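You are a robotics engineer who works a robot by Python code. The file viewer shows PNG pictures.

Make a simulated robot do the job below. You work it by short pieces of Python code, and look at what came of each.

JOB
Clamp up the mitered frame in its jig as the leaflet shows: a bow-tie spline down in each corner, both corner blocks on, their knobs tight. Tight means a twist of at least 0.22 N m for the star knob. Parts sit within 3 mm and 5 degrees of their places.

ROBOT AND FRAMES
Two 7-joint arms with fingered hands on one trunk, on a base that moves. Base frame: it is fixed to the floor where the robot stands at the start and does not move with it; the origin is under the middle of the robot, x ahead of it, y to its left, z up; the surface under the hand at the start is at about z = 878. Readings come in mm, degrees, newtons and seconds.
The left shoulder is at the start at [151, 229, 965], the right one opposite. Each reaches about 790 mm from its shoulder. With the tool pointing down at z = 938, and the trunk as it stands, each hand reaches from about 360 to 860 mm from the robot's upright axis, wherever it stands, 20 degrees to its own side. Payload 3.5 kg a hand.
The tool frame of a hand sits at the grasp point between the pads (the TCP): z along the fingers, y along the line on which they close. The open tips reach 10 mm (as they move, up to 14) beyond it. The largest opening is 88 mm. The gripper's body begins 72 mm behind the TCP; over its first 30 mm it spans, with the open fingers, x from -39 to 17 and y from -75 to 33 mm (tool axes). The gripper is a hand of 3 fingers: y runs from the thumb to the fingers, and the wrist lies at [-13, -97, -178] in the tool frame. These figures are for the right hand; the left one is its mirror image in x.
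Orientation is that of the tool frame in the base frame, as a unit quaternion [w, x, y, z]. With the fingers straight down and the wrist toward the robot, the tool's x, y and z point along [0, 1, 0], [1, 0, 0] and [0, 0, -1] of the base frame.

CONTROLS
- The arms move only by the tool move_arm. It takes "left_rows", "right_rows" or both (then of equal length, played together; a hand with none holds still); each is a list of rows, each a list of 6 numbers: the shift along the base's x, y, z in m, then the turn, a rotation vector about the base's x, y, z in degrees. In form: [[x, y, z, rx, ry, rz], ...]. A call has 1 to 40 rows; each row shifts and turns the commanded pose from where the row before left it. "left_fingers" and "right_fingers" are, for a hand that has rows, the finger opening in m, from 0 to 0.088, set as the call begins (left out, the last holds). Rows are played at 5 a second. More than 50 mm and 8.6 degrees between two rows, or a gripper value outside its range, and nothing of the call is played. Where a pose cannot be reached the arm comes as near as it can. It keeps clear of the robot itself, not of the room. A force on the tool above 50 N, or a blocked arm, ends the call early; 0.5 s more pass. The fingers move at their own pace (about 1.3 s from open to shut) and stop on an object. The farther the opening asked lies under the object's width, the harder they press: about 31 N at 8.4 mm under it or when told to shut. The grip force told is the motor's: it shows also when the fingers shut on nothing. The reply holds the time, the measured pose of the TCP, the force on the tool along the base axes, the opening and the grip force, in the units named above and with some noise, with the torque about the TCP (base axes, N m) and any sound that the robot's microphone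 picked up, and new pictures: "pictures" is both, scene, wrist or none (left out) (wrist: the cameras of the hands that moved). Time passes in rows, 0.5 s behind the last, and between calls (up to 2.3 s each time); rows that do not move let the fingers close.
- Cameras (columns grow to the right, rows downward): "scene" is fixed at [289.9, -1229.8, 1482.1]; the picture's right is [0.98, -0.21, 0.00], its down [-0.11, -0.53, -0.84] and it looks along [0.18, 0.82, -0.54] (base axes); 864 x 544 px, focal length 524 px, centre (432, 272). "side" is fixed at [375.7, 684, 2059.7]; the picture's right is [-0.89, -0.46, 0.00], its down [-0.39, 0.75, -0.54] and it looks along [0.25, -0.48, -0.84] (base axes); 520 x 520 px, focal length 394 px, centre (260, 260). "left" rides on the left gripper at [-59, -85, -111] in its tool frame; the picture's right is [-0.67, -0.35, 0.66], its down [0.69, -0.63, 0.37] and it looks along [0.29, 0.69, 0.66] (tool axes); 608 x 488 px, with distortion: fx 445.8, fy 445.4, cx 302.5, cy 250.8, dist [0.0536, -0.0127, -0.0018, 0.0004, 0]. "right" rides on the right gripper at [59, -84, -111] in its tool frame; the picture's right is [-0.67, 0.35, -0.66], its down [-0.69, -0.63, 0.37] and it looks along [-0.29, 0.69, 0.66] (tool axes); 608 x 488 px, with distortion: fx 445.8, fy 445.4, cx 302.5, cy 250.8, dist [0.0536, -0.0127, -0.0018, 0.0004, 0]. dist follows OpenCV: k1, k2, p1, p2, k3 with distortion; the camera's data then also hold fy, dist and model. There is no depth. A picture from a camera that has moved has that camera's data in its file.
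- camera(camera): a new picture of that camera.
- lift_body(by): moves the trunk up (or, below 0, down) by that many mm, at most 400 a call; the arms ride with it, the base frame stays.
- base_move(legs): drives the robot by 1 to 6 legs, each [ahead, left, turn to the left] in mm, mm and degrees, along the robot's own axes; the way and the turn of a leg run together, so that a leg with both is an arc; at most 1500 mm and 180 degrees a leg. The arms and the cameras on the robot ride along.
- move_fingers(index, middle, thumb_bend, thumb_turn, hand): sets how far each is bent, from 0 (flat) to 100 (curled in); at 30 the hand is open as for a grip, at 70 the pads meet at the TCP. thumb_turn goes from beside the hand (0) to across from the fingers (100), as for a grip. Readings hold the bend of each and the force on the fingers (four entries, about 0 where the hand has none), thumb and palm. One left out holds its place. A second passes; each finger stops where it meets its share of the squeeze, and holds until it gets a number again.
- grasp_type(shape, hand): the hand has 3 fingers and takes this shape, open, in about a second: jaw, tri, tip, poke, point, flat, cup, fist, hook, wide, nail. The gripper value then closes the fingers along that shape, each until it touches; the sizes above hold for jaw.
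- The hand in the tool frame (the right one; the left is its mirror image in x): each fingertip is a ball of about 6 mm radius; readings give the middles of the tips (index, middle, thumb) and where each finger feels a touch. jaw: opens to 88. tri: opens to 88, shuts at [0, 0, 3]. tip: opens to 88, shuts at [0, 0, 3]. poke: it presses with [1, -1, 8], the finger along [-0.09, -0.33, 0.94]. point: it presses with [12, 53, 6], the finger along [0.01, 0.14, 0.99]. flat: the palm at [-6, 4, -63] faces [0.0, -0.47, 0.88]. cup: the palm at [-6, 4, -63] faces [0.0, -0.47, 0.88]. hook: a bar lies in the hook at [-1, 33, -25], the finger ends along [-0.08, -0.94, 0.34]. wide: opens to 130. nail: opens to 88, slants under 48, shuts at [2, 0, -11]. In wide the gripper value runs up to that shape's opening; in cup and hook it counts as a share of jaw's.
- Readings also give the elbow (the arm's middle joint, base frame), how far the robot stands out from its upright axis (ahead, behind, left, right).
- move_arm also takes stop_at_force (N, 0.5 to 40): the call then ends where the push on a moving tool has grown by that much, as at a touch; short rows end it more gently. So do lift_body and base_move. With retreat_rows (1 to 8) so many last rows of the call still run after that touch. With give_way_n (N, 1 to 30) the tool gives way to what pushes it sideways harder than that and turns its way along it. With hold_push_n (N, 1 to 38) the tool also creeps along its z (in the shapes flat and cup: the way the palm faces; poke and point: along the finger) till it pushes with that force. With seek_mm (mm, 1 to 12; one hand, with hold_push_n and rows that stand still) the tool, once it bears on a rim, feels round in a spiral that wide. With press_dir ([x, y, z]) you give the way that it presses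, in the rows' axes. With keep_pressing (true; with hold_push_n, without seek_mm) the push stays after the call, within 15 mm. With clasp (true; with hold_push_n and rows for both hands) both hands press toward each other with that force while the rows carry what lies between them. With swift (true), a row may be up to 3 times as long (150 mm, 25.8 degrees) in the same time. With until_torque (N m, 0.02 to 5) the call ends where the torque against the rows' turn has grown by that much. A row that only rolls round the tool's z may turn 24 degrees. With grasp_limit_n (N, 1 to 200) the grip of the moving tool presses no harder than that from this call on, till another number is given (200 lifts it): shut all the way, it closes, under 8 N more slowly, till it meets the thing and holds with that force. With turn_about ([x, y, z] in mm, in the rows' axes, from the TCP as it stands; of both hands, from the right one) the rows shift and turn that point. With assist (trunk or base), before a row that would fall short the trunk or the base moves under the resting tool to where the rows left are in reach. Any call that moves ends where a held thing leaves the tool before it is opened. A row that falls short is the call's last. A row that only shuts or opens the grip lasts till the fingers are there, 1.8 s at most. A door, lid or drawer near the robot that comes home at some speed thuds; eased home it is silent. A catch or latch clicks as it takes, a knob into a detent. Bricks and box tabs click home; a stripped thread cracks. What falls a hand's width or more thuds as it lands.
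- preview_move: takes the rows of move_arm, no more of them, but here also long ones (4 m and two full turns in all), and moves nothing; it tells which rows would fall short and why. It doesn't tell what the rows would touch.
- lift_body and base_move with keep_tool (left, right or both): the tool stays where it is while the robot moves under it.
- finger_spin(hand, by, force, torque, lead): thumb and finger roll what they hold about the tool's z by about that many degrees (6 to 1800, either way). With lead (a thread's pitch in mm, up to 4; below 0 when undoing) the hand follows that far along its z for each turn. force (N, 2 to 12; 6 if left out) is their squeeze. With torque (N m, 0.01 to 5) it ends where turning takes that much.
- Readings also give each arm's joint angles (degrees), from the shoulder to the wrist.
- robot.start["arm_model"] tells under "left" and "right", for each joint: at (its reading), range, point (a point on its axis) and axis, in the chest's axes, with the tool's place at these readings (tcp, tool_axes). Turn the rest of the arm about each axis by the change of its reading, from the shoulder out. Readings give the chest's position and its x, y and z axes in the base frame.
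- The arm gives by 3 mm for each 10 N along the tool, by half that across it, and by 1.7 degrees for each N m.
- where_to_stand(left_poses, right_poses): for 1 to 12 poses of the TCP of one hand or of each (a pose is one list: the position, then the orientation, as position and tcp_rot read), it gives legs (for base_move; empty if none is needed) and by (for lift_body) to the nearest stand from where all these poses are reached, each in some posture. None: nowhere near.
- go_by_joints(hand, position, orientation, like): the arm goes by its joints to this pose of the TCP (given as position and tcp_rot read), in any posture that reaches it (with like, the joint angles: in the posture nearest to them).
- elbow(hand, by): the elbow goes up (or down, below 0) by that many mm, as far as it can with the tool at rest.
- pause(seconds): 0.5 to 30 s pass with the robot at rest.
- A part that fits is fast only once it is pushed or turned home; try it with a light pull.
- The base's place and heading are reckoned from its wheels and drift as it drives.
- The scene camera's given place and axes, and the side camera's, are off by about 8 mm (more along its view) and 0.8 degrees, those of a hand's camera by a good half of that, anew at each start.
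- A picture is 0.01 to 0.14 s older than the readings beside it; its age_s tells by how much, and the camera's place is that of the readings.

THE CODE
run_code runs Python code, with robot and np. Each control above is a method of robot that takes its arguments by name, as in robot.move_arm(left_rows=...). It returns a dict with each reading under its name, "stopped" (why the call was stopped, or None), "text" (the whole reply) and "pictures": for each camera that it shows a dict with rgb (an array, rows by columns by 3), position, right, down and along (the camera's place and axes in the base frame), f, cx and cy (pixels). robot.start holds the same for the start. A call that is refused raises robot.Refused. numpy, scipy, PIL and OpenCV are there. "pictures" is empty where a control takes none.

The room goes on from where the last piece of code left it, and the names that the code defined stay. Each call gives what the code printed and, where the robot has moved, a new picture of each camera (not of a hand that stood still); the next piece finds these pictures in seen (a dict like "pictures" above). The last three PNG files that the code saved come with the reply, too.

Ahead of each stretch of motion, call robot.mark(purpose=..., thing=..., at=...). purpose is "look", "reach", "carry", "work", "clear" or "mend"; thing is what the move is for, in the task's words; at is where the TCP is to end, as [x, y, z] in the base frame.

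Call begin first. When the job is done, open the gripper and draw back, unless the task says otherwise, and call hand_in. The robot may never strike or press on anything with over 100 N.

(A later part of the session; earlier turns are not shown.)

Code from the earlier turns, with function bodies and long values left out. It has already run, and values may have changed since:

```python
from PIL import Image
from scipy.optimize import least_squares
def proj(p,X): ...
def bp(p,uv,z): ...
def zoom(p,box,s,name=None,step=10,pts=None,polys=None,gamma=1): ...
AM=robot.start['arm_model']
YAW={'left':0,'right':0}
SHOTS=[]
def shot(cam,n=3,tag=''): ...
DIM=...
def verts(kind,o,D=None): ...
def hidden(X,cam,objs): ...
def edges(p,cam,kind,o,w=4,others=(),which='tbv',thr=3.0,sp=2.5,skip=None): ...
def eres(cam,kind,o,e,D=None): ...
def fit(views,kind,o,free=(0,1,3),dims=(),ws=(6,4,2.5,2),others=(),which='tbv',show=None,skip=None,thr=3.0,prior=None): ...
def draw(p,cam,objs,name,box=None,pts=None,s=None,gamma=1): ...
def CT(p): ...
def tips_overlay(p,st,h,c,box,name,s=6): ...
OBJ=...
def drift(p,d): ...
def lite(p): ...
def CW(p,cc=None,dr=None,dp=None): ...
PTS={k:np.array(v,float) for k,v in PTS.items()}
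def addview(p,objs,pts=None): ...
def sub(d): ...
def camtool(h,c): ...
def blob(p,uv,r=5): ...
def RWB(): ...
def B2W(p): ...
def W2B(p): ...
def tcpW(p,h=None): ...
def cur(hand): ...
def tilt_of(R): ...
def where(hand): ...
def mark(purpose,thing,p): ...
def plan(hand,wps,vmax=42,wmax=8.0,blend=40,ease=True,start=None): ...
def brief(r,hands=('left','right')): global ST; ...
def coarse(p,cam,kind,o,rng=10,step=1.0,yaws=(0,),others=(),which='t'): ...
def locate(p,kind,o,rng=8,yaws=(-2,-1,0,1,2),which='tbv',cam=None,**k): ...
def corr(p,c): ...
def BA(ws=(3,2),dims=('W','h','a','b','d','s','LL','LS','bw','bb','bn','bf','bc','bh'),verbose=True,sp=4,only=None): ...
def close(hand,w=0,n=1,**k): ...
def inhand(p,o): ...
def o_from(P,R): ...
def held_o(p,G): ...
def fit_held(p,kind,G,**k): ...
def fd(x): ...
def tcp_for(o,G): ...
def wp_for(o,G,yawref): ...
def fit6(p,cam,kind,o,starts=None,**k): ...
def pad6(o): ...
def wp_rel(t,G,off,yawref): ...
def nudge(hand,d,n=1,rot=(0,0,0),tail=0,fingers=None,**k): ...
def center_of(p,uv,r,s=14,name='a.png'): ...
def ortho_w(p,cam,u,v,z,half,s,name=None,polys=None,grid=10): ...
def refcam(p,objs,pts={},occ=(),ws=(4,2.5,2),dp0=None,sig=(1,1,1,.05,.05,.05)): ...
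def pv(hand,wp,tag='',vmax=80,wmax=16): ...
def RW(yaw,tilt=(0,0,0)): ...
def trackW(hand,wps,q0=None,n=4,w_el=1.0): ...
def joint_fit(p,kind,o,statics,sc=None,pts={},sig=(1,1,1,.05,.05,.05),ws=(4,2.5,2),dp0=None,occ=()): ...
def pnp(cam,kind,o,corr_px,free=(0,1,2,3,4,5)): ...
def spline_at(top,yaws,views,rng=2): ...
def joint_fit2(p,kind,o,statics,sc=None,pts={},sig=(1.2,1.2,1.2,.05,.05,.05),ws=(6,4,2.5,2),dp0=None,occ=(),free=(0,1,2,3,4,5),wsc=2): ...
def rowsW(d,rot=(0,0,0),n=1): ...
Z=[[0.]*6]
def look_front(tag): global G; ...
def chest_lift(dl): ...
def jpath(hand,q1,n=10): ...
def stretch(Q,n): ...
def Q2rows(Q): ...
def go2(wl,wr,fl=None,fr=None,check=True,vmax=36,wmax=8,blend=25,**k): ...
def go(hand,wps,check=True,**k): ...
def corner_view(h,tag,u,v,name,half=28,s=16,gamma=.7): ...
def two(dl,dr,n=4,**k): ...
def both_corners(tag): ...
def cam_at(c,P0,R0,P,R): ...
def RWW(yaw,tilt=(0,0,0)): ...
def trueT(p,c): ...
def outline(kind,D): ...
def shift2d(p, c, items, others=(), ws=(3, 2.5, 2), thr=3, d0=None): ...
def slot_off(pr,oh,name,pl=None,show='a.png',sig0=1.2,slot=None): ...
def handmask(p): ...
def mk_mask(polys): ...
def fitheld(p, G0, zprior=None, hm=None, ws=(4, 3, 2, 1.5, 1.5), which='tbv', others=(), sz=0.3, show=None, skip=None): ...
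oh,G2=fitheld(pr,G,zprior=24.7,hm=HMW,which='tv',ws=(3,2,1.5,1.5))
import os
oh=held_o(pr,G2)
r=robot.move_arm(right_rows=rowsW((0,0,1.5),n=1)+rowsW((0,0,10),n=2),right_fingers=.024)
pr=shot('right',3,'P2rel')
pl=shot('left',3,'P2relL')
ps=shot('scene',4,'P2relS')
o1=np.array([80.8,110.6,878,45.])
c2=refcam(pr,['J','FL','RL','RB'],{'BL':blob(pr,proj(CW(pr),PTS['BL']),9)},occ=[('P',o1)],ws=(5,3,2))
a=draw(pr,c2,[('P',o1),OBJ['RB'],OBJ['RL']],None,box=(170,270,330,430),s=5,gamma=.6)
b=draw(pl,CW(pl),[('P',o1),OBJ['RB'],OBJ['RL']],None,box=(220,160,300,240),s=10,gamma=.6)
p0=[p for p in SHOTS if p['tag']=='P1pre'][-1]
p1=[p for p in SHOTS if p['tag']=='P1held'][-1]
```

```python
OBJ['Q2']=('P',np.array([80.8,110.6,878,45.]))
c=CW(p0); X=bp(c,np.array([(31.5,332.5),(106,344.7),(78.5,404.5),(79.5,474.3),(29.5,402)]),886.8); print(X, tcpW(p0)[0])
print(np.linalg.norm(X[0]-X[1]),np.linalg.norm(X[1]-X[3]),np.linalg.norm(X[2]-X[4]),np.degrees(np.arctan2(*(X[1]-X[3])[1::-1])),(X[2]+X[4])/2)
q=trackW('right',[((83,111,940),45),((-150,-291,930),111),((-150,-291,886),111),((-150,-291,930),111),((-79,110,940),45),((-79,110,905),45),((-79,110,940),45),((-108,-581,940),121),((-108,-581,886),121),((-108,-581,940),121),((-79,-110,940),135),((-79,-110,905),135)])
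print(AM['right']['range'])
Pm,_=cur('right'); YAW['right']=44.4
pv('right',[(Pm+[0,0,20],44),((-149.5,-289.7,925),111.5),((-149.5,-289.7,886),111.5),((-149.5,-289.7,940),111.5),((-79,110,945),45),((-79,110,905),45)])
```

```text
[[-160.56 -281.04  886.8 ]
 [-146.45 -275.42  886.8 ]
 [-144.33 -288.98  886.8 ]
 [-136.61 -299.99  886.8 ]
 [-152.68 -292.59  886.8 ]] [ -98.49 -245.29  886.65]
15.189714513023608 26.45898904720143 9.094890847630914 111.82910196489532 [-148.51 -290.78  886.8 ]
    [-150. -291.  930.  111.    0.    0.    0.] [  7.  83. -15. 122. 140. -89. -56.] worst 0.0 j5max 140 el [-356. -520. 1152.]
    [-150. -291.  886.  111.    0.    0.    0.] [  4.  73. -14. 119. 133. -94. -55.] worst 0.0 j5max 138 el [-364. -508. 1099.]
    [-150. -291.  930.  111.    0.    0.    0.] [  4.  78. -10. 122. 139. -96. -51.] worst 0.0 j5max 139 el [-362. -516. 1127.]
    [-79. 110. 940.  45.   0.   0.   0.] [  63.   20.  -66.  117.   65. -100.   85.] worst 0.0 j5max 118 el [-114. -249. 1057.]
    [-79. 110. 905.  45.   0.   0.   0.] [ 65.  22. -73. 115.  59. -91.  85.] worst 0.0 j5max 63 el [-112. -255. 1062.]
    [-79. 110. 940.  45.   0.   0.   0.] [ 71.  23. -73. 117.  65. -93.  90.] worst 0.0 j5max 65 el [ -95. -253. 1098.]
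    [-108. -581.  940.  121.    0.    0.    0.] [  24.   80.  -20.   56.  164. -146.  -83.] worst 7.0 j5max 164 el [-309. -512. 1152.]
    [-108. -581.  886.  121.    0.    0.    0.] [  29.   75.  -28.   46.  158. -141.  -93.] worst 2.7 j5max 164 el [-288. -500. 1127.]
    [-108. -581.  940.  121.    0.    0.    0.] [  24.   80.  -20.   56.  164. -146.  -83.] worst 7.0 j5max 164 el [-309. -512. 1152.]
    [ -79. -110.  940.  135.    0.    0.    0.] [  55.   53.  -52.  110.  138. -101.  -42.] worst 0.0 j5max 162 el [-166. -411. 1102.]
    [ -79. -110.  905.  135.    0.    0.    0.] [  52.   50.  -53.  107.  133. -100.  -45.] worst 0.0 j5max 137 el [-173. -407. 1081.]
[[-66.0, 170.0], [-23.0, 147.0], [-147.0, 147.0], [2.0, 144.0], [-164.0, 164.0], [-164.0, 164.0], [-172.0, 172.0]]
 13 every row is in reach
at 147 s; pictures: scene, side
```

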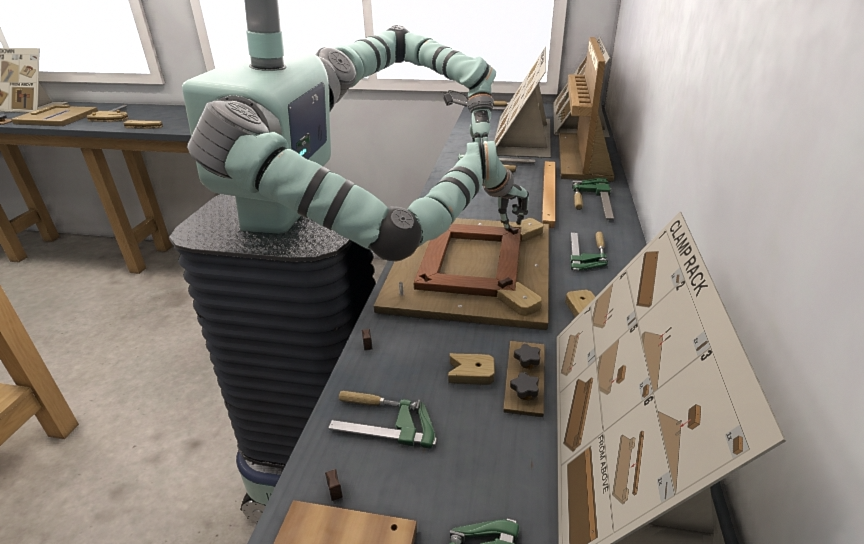

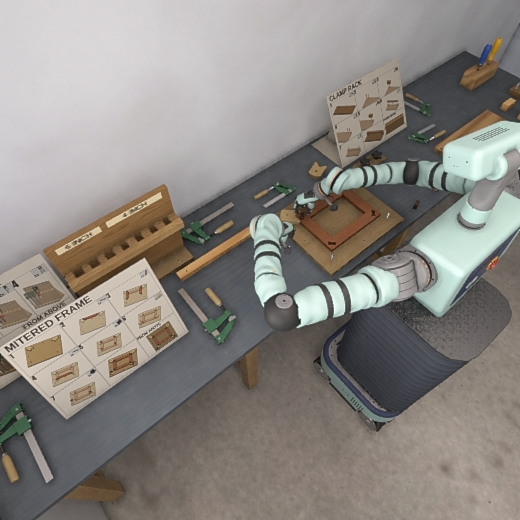

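```python
DIM.update(sl=13.0,sb=7.5,sa=4.42,sh=27.1)
OBJ['P3']=('P',np.array([-149,-290.2,860,21.8]))
Pm,_=cur('right'); YAW['right']=44.4
tgt=np.array([-149,-290.2,886.5]); mark('reach','bow-tie spline',tgt)
go('right',[(Pm+[0,0,22],44.4,(.7,-2.9,0)),(tgt+[0,0,42],111.8),(tgt,111.8)],fingers=42,vmax=40,blend=20)
pr=shot('right',3,'P3pre')
o=locate(pr,'P',OBJ['P3'][1],rng=5,yaws=(-2,0,2))
print(inhand(pr,pad6(o))[0])
draw(pr,CW(pr),[('P',o)],'a.png',box=(180,250,400,460),gamma=.7)
```

```text
t 150.7 stopped: None
  right W [-150.89 -292.64  886.83] yaw 111.75 tilt [-0.14  0.38] (read [-150.2 -291.6  887.4] ) F [ 0.2 -0.2  0.3] M [-0.02 -0.05  0.02] w 40.0 g 0.1 
     q [12.9, 84.5, -30.0, 119.6, 134.8, -79.2, -64.6] el [-332. -521. 1154.] ff [0.0, 0.1, 0.0, 0.0, 0.0, 0.1] tips [[-0.1, 27.1, 4.2], [-7.1, -3.5, -39.8], [-0.8, -28.1, 2.9]]
  >> ["right joints allow a turn about the tool's z of: [50.0, -170.0]"]
P [-149.66 -288.76  860.     21.75] {} n [81] med 0.18
[-2.77  3.14 26.81]
at 151 s; pictures: scene, right, side, a.png
```

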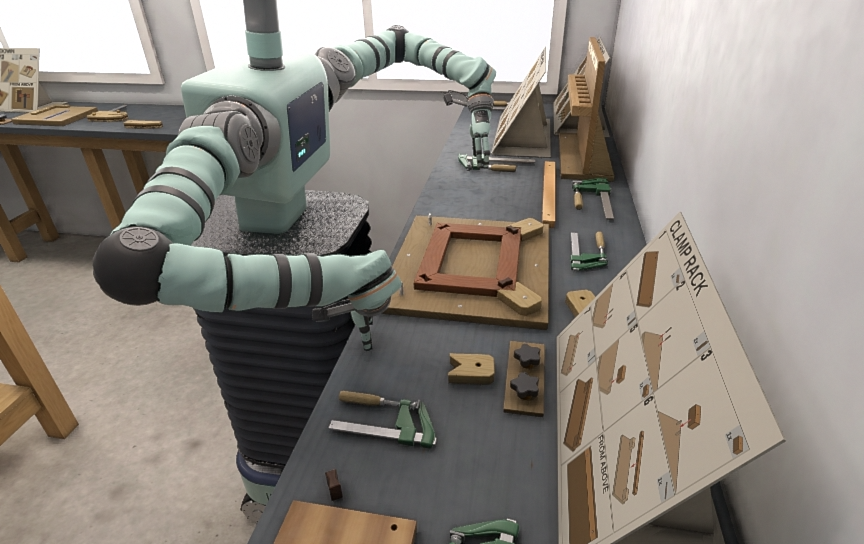

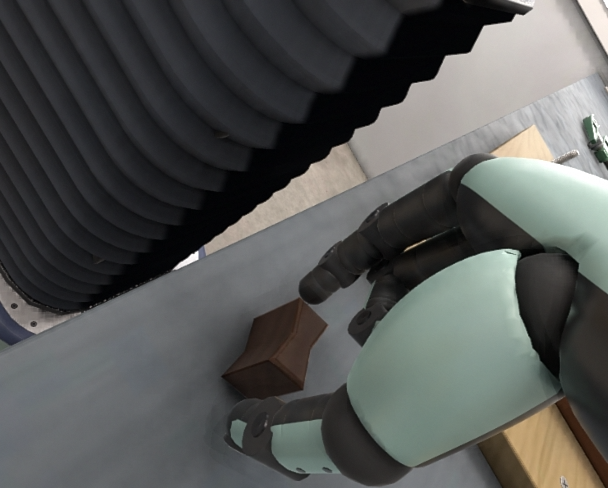

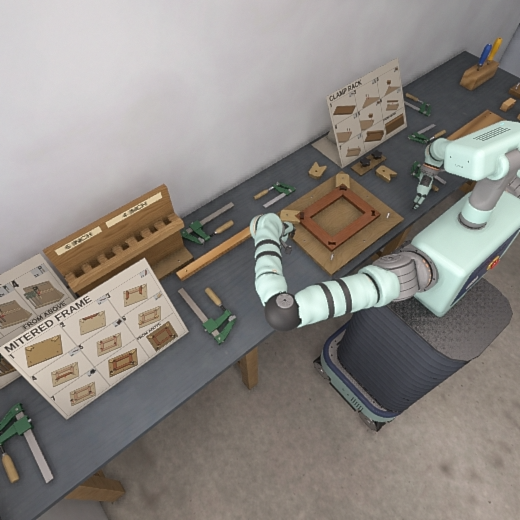

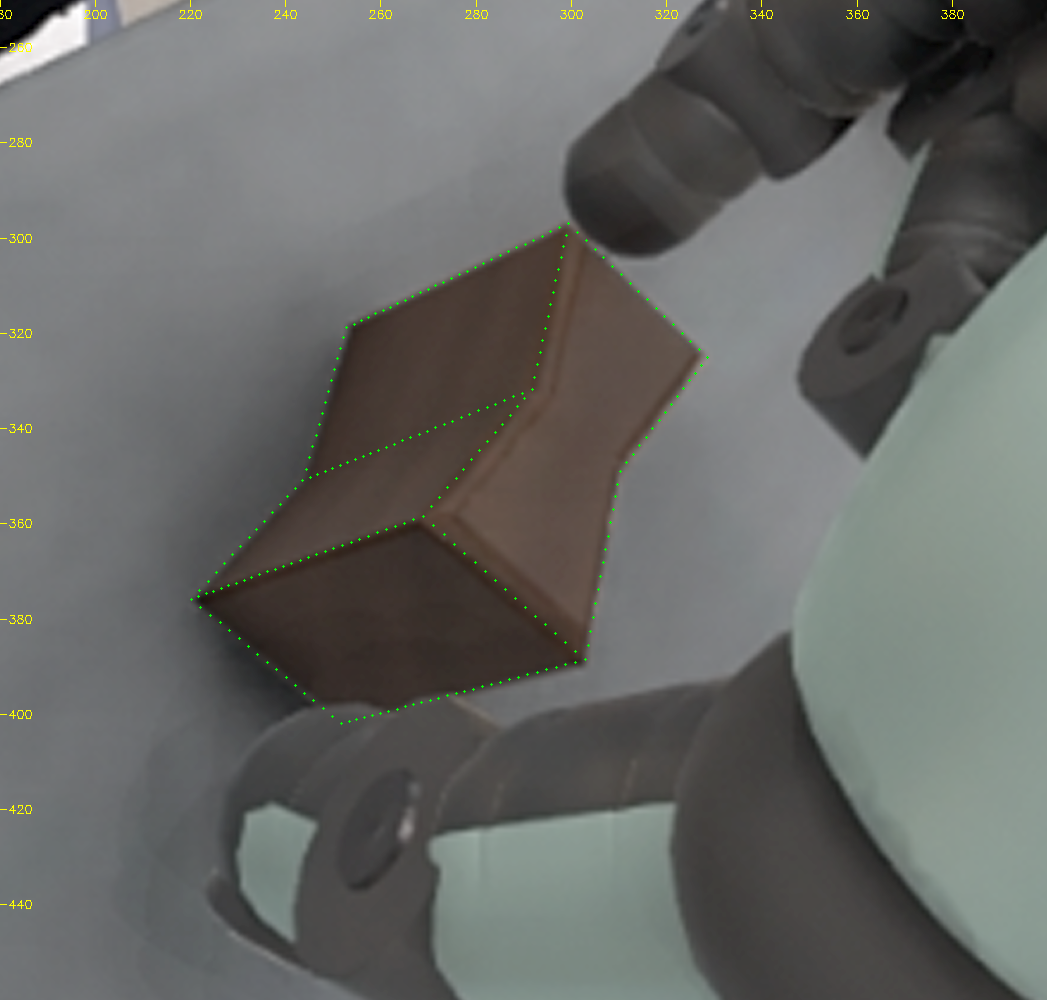

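```python
nudge('right',(1.3,3.6,-.8),n=1)
pr=shot('right',2,'P3pre2'); o=locate(pr,'P',o,rng=3,yaws=(-1,0,1)); print(inhand(pr,pad6(o))[0])
r=robot.move_arm(right_rows=Z,right_fingers=0,grasp_limit_n=7); brief(r,('right',))
pr=shot('right',3,'P3held')
HME=mk_mask([[(236,425),(237,386),(250,370),(282,368),(298,375),(345,372),(350,250),(607,150),(607,487),(260,487)]])
o=fit([(pr,CW(pr))],'P',o,ws=(4,2.5,2,1.5)); print(inhand(pr,pad6(o))[0])
oh,G=fitheld(pr,inhand(pr,pad6(o)),hm=HME,show='a.png')
```

```text
t 151.2 stopped: None
  right W [-150.06 -287.86  885.03] yaw 111.78 tilt [-0.08  0.41] (read [-147.9 -289.3  885.2] ) F [ 1.1 -1.  -0.9] M [ 0.01  0.   -0.  ] w 40.0 g 0.2 
     q [13.7, 83.6, -30.6, 119.7, 134.1, -79.3, -63.6] el [-333. -520. 1151.] ff [0.0, 0.0, 0.1, 0.0, 0.0, 0.1] tips [[-0.1, 27.1, 4.2], [-7.1, -3.5, -39.8], [-0.8, -28.1, 2.9]]
  >> ["right joints allow a turn about the tool's z of: [50.0, -170.0]"]
P [-149.95 -288.87  860.     21.53] {} n [92] med 0.21
[ 0.1  -1.01 25.03]
t 152.7 stopped: None
  right W [-150.14 -288.23  885.09] yaw 111.75 tilt [-0.11  0.37] (read [-148.  -289.6  885.3] ) F [-0.6  0.4  0.2] M [-0.01  0.04  0.01] w 20.4 g 6.8 
     q [13.6, 83.7, -30.6, 119.7, 134.1, -79.3, -63.7] el [-333. -520. 1151.] ff [7.3, 0.0, 0.0, 0.0, 7.4, 0.1] tips [[-0.3, 15.3, 3.0], [-8.1, -2.3, -43.6], [0.2, -18.3, 1.1]]
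  >> ["right joints allow a turn about the tool's z of: [50.0, -170.0]"]
P [-149.67 -287.57  860.     22.95] {} n [64] med 0.17
[-0.85  0.42 25.09]
held [-149.76 -287.86  859.96   22.22    0.44   -0.15] G [-0.66  0.19 25.13] axis in tool [ 0.68 -0.32] n 237 med 0.17 inl 0.74
at 153 s; pictures: scene, right, side, a.png
```

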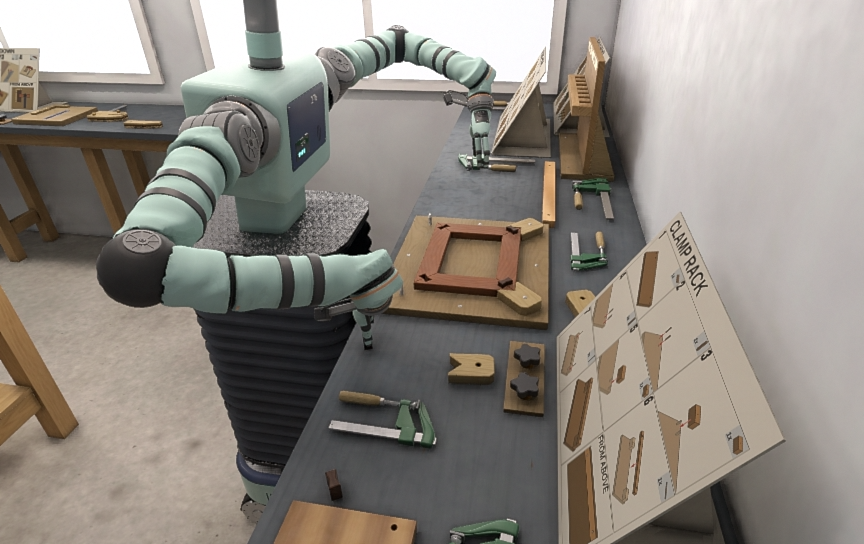

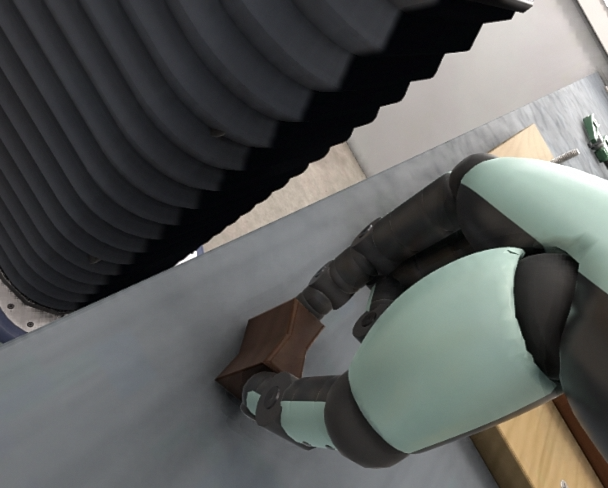

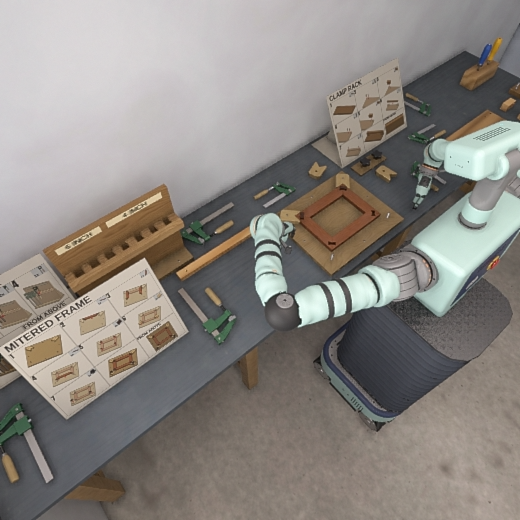

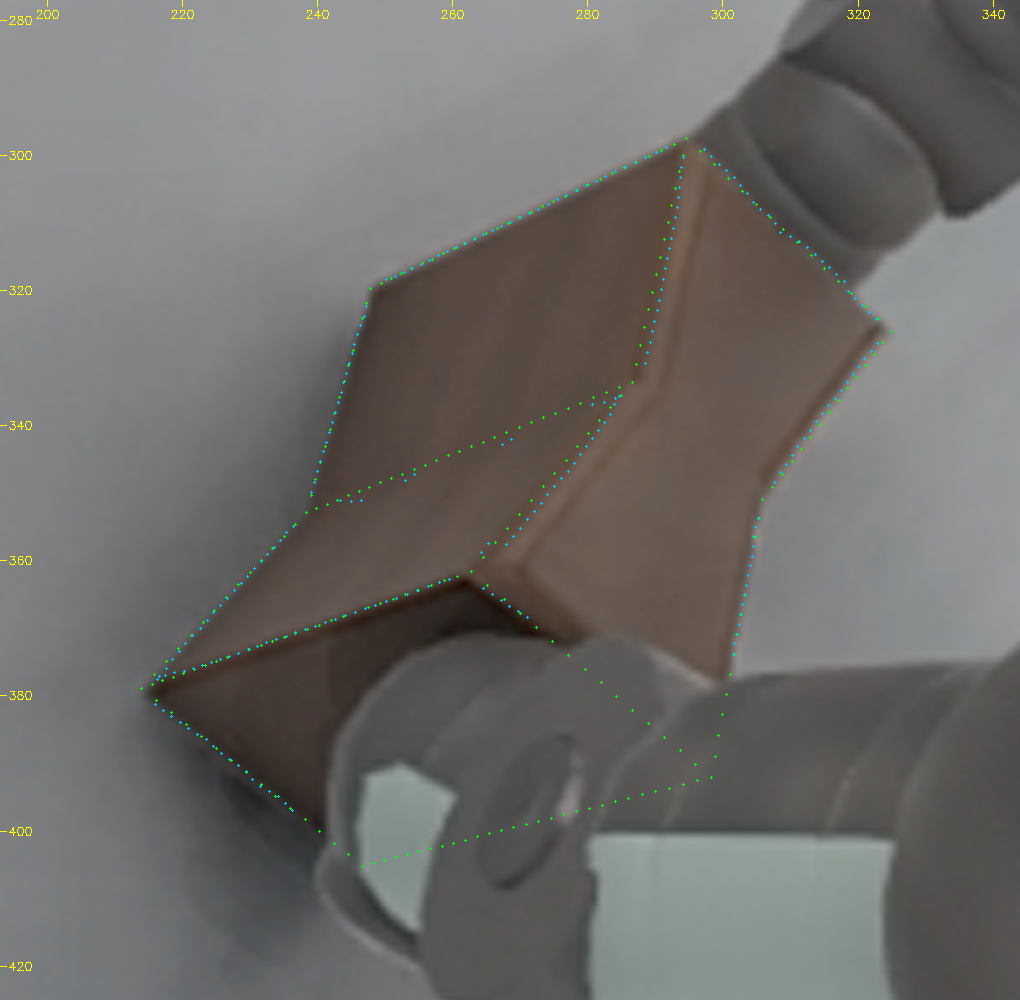

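```python
pl=shot('left',6,'FLchk')
im=ortho_w(pl,CW(pl),-79,110,895.6,32,14,None,grid=10); im=(255*(im/255.)**.7).astype(np.uint8); Image.fromarray(im).save('a.png')
c=CW(pl)
oL=fit([(pl,c)],'S',OBJ['RL'][1],others=[OBJ['RF'],OBJ['RB'],OBJ['Q2']],ws=(3,2,1.5),which='t')
oF=fit([(pl,c)],'L',OBJ['RF'][1],others=[OBJ['RL'],OBJ['RR']],ws=(3,2,1.5),which='t')
VL=verts('S',oL); VF=verts('L',oF); print(VL[:12,:2].round(1)); print(VF[:12,:2].round(1))
```

```text
S [  1.91 108.07 878.    89.97] {} n [121] med 0.21
L [-79.06  -2.34 878.   179.56] {} n [79] med 0.28
[[-98.1 128. ]
 [-81.8 111.7]
 [-74.6 123.3]
 [-63.3 111.9]
 [-74.8 104.7]
 [-58.3  88.2]
 [ 62.1  88.1]
 [ 78.6 104.6]
 [ 67.1 111.9]
 [ 78.4 123.2]
 [ 85.6 111.6]
 [102.  127.9]]
[[-100.  -132.2]
 [ -83.5 -116. ]
 [ -95.  -108.7]
 [ -83.6  -97.4]
 [ -76.5 -109. ]
 [ -59.8  -92.7]
 [ -58.5   87.7]
 [ -74.8  104.3]
 [ -82.2   92.8]
 [ -93.4  104.2]
 [ -81.8  111.4]
 [ -98.   127.8]]
at 153 s; pictures: a.png
```

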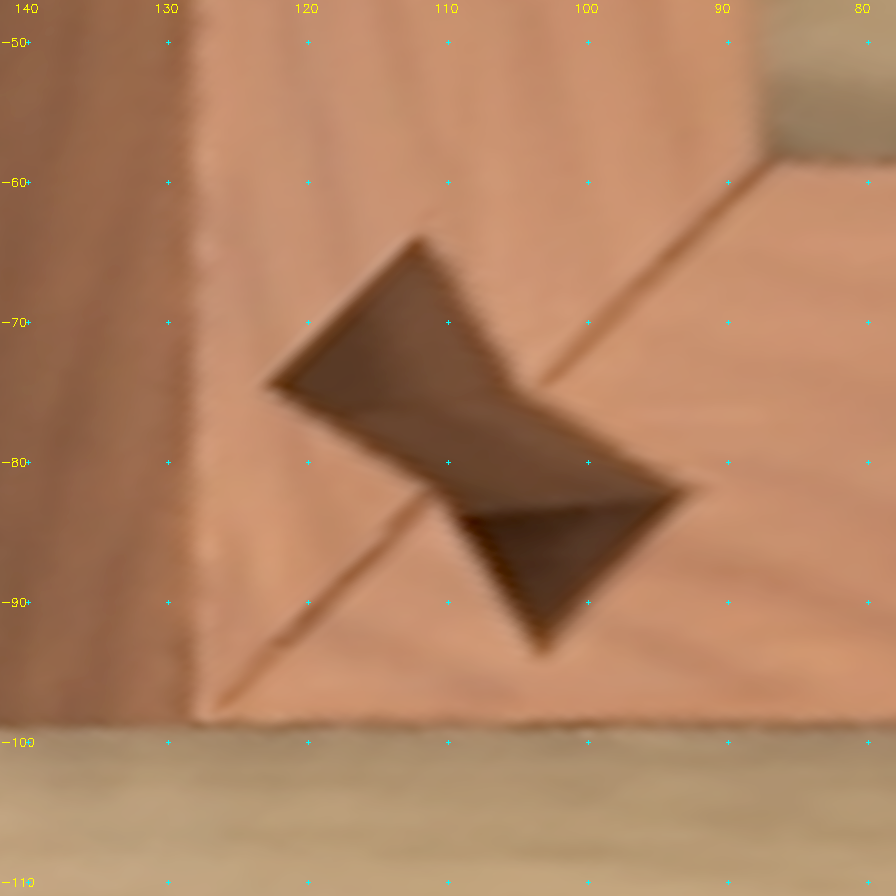

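```python
Pm,_=cur('right'); YAW['right']=111.8
w=wp_for(np.array([-79,110,901,-45,0,0.]),G,45); print(w)
mark('carry','bow-tie spline',w[0])
go('right',[(Pm+[0,0,62],111.8),(w[0]+[0,0,21],w[1],w[2]),w],vmax=38,blend=20)
pr=shot('right',3,'P3hov'); pl=shot('left',3,'P3hovL')
oh,G1=fitheld(pr,G,hm=HME,show='b.png',ws=(2.5,2,1.5,1.5))
off=slot_off(pr,oh,'FL',pl)
```

```text
(array([-79.29, 110.22, 926.13]), np.float64(44.529764041718224), array([ 0.27,  0.7 , -0.  ]))
t 156.2 stopped: None
  right W [-77.57 113.52 928.26] yaw 44.52 tilt [-0.09  0.52] (read [-78.3 111.8 928.4] ) F [-0.1  0.3 -0.4] M [-0.02  0.01  0.  ] w 19.6 g 7.3 
     q [60.1, 18.1, -65.1, 115.5, 62.7, -101.3, 83.5] el [-120. -245. 1042.] ff [7.1, 0.0, 0.0, 0.1, 7.1, 0.1] tips [[-0.3, 15.3, 3.0], [-6.9, -1.8, -50.1], [1.7, -17.8, 3.6]]
  >> ["right joints allow a turn about the tool's z of: [50.0, -290.0]"]
held [-77.89 113.67 902.91 -43.09   0.98   0.64] G [ 0.2   0.07 25.35] axis in tool [-0.85 -0.66] n 192 med 0.35 inl 0.68
right spline [0.01 0.03] 137 0.29 slot [-0.49 -0.04] 79 0.14
  one view: foot - slot [1.11 3.17 6.87]
left spline [ 0.84 -0.65] 151 0.68 slot [0.43 0.4 ] 38 0.16
  foot - slot [0.67 3.1  7.58] res [-0.37 -0.47  0.56  0.12 -0.23  0.31  0.61] yaw 1.907458321407269 tilt [0.98 0.64]
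at 156 s; pictures: scene, right, side, b.png, a.png
```

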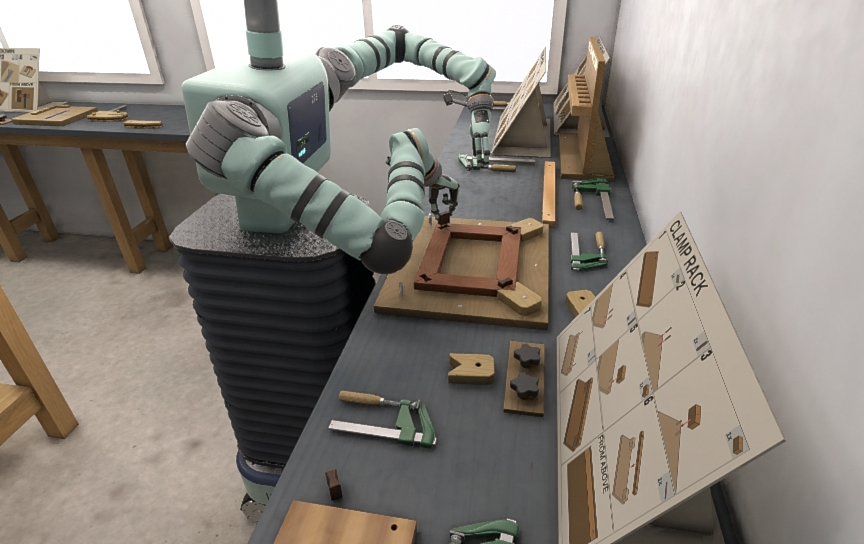

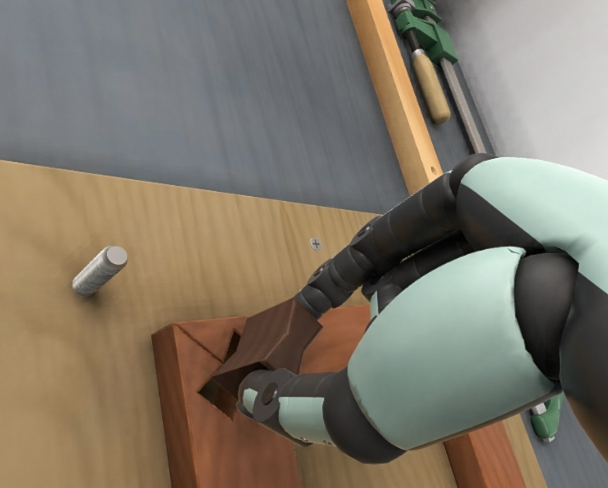

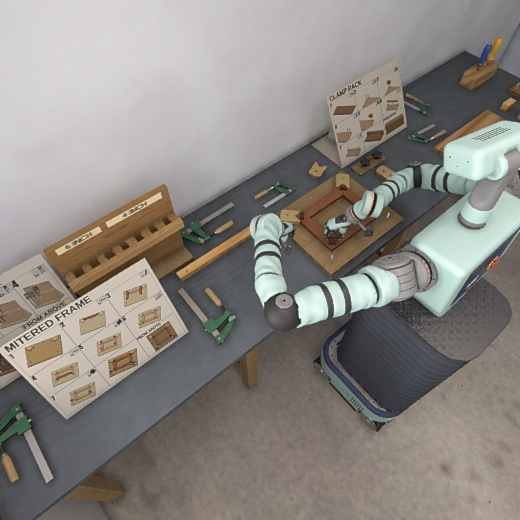

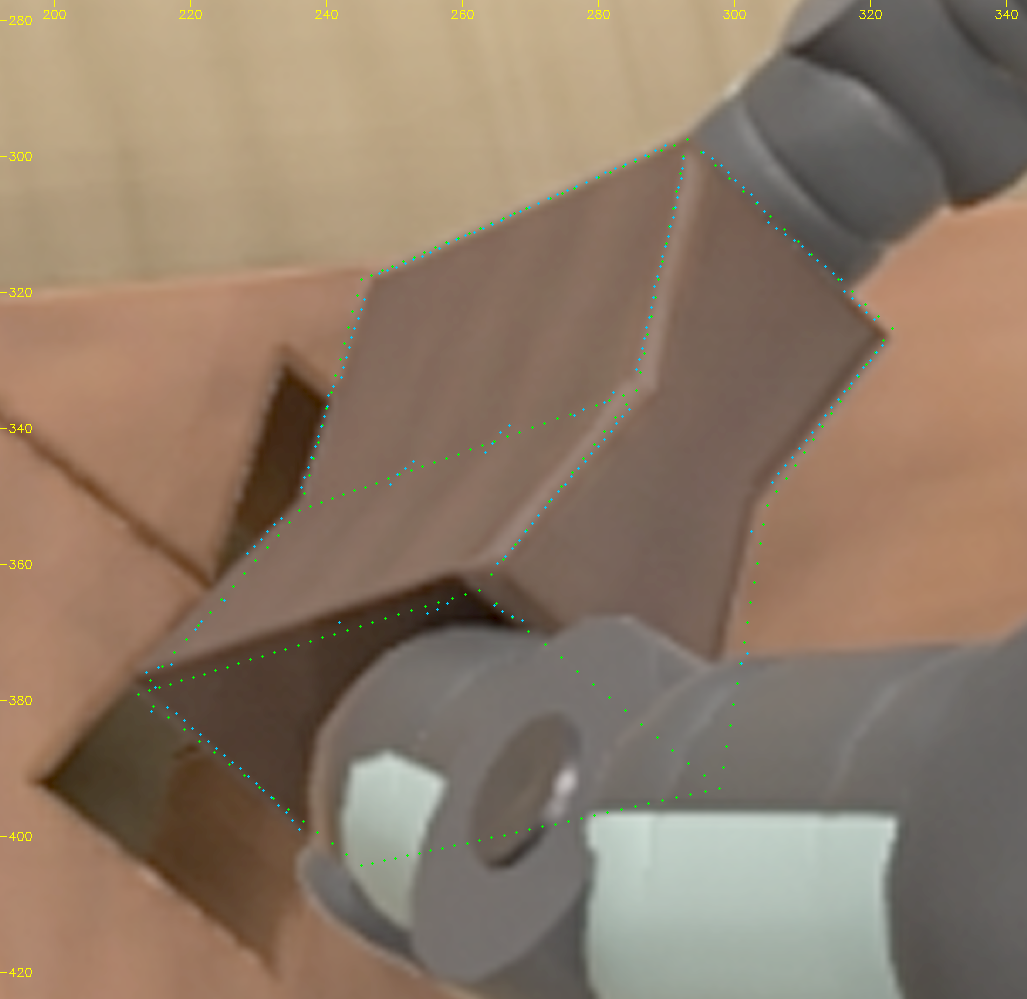

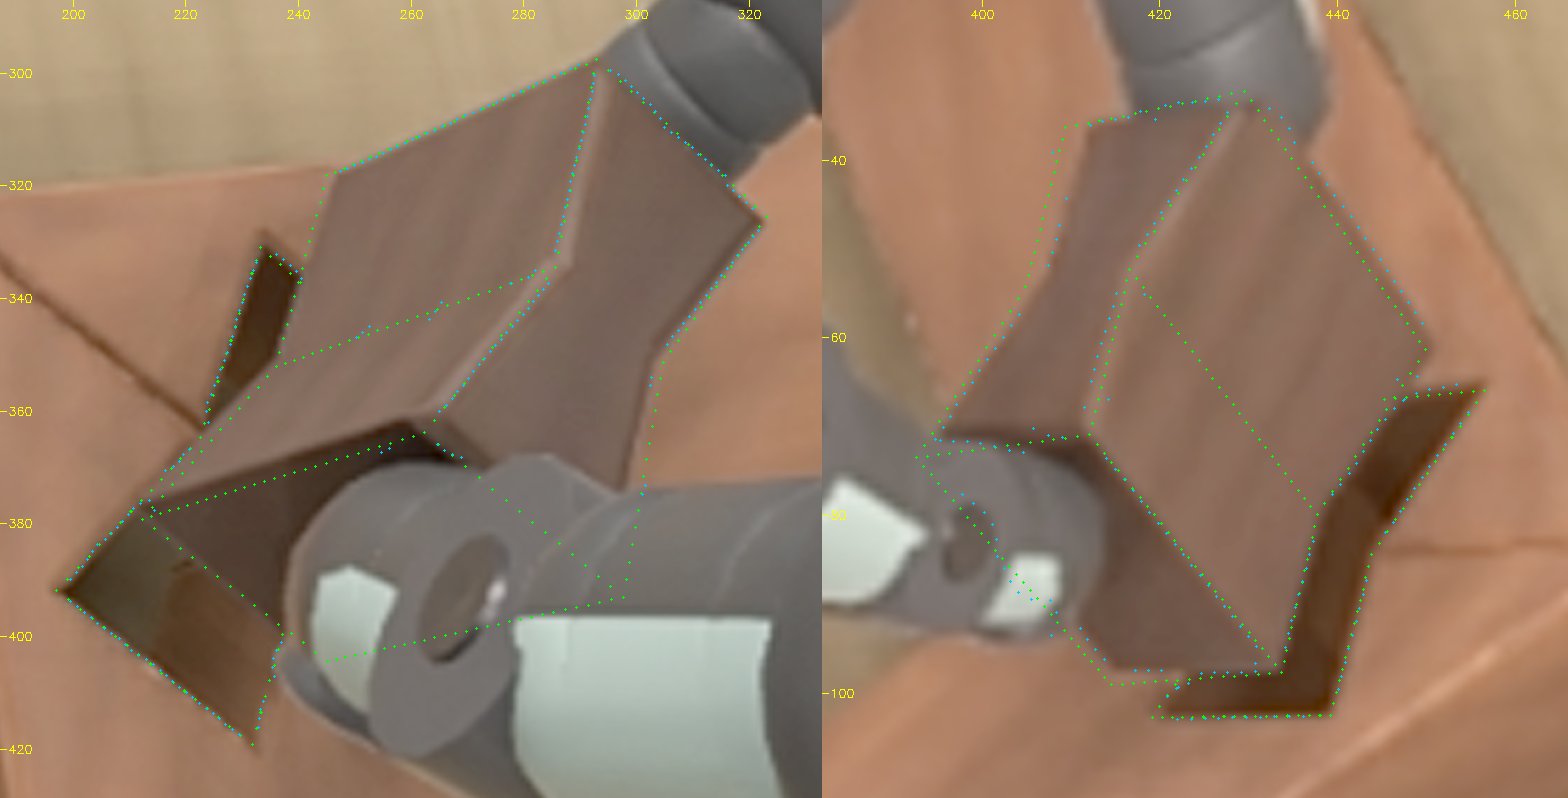

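```python
HME=mk_mask([[(232,425),(235,384),(248,367),(282,363),(298,371),(345,368),(350,250),(607,150),(607,487),(260,487)]]); pr['hm']=HME
op=pnp(CW(pr),'P',oh,{2:(293.5,297.7),1:(322.5,326.7),0:(303,350.5),3:(285.3,332.8),4:(259.5,361),8:(247,317.5),9:(236,350.5),10:(211.3,376.5)},free=(0,1,3,4,5))
oh,G=fitheld(pr,inhand(pr,op),hm=HME,ws=(2,1.5,1.5),zprior=25.3)
def fit2v(pr,pl,o,zp,ws=(3,2,1.5,1.5),whichr='tbv'):
    c=CW(pr); cl=CW(pl); P,R=tcpW(pr); x=np.r_[o,0,0,0]
    for w in ws:
        e=edges(pr,c,'P',x[:6],min(w,2),(),whichr,thr=2.5,sp=1.5); el=edges(pl,cl,'P',x[:6]+np.r_[x[6:],0,0,0],w,(),'tbv',thr=2.5,sp=1.)
        def f(x): return np.r_[eres(c,'P',x[:6],e),eres(cl,'P',x[:6]+np.r_[x[6:],0,0,0],el),np.full(30,((R.T@(x[:3]-P))[2]-zp)/3),np.tile(x[6:]/20,10)]
        sl=least_squares(f,x,loss='cauchy',f_scale=.4); x=sl.x
    print('two views',x,len(e),len(el),np.median(np.abs(sl.fun[:len(e)])).round(2),np.median(np.abs(sl.fun[len(e):len(e)+len(el)])).round(2)); return x[:6]
pl['hm']=mk_mask([[(370,60),(395,73),(412,73),(415,85),(411,94),(370,94)]])
o2=fit2v(pr,pl,oh,25.3)
off=slot_off(pr,o2,'FL',pl)
```

```text
pnp [-77.86 113.94 902.91 -45.79   0.98  -0.29] 0.8980124500940292
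held [-77.72 113.97 902.48 -45.58   0.72   0.54] G [ 0.3   0.4  25.78] axis in tool [-0.59 -0.55] n 228 med 0.15 inl 0.89
two views [-77.77 113.94 902.67 -45.76   0.82  -0.05  -1.21  -3.72  -1.97] 227 206 0.2 0.3
right spline [0.01 0.  ] 170 0.22 slot [-0.49 -0.04] 71 0.14
  one view: foot - slot [1.24 3.44 6.64]
left spline [ 1.5  -0.52] 138 0.32 slot [0.45 0.39] 37 0.16
  foot - slot [0.53 3.38 7.6 ] res [-0.58 -0.47  0.78 -0.12  0.33 -0.82 -0.27] yaw -0.7554012895575966 tilt [ 0.82 -0.05]
at 156 s; pictures: a.png
```

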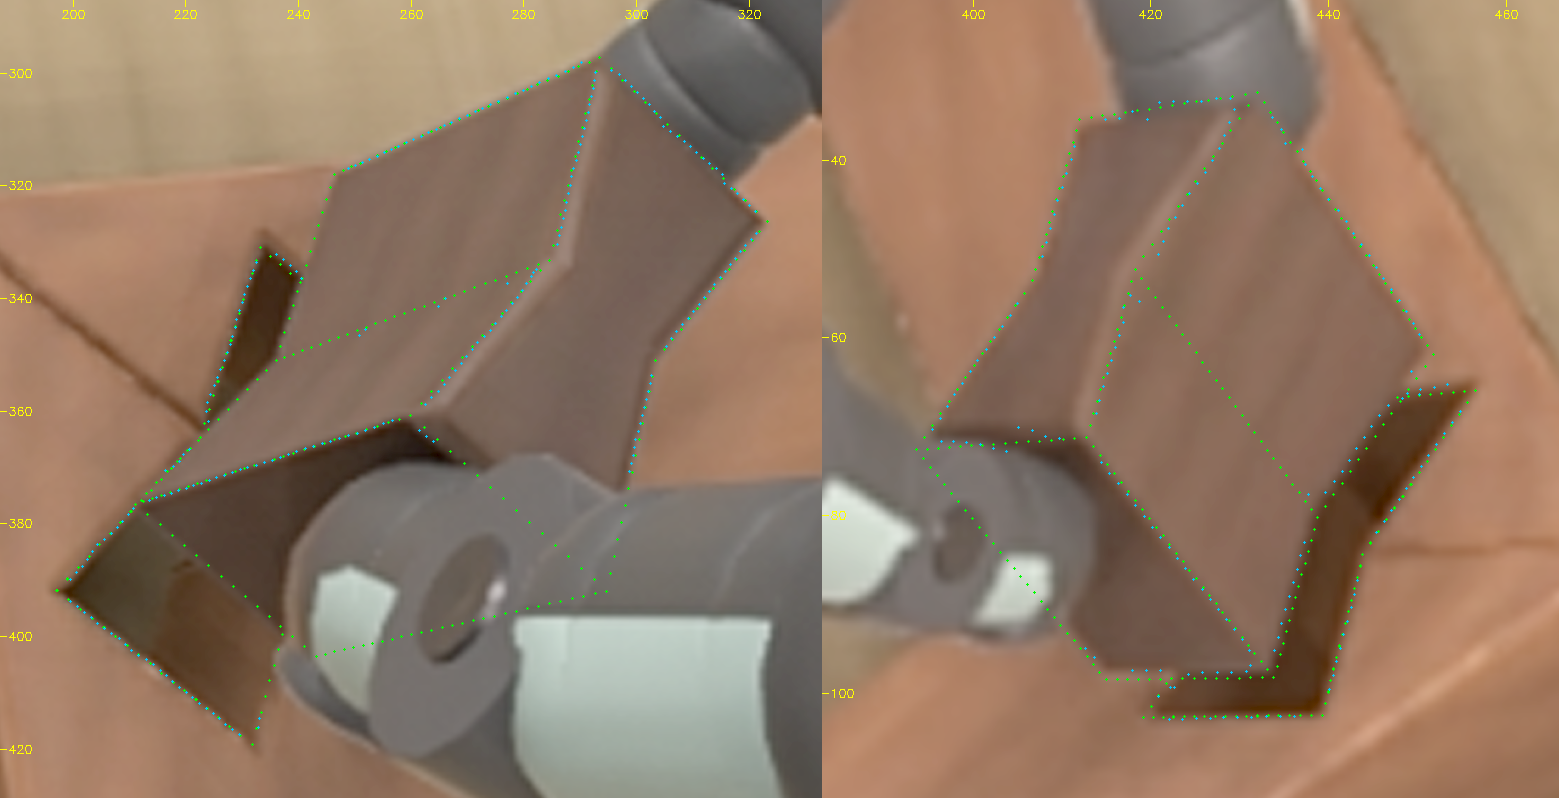

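```python
G=inhand(pr,o2)
nudge('right',(-.55,-2.7,-4.6),n=2,rot=(-.7,0,.7),tail=1)
pr=shot('right',3,'P3hov2'); pl=shot('left',3,'P3hov2L'); pr['hm']=HME
oh=held_o(pr,G); off=slot_off(pr,oh,'FL',pl)
```

```text
t 157.9 stopped: None
  right W [-80.04 110.51 921.69] yaw 44.98 tilt [-0.7  0.4] (read [-78.2 109.1 923.7] ) F [ 0.6 -0.1  0.7] M [ 0.02 -0.01  0.01] w 19.9 g 6.8 
     q [59.6, 18.5, -65.6, 115.6, 62.2, -100.9, 82.8] el [-118. -249. 1041.] ff [7.1, 0.0, 0.1, 0.0, 7.1, 0.0] tips [[-0.3, 15.3, 3.0], [-6.9, -1.8, -50.1], [1.7, -17.8, 3.6]]
  >> ["right joints allow a turn about the tool's z of: [50.0, -290.0]"]
right spline [ 0.05 -0.01] 170 0.27 slot [0.58 0.82] 39 0.08
  one view: foot - slot [-0.61  1.27  0.58]
left spline [ 0.67 -1.25] 152 0.36 slot [0.37 0.4 ] 34 0.16
  foot - slot [-1.69  1.08  2.16] res [-0.42  0.35  1.72  0.38 -0.27  0.41  1.16] yaw -0.2958042209459606 tilt [ 0.22 -0.16]
at 158 s; pictures: scene, right, side, a.png
```

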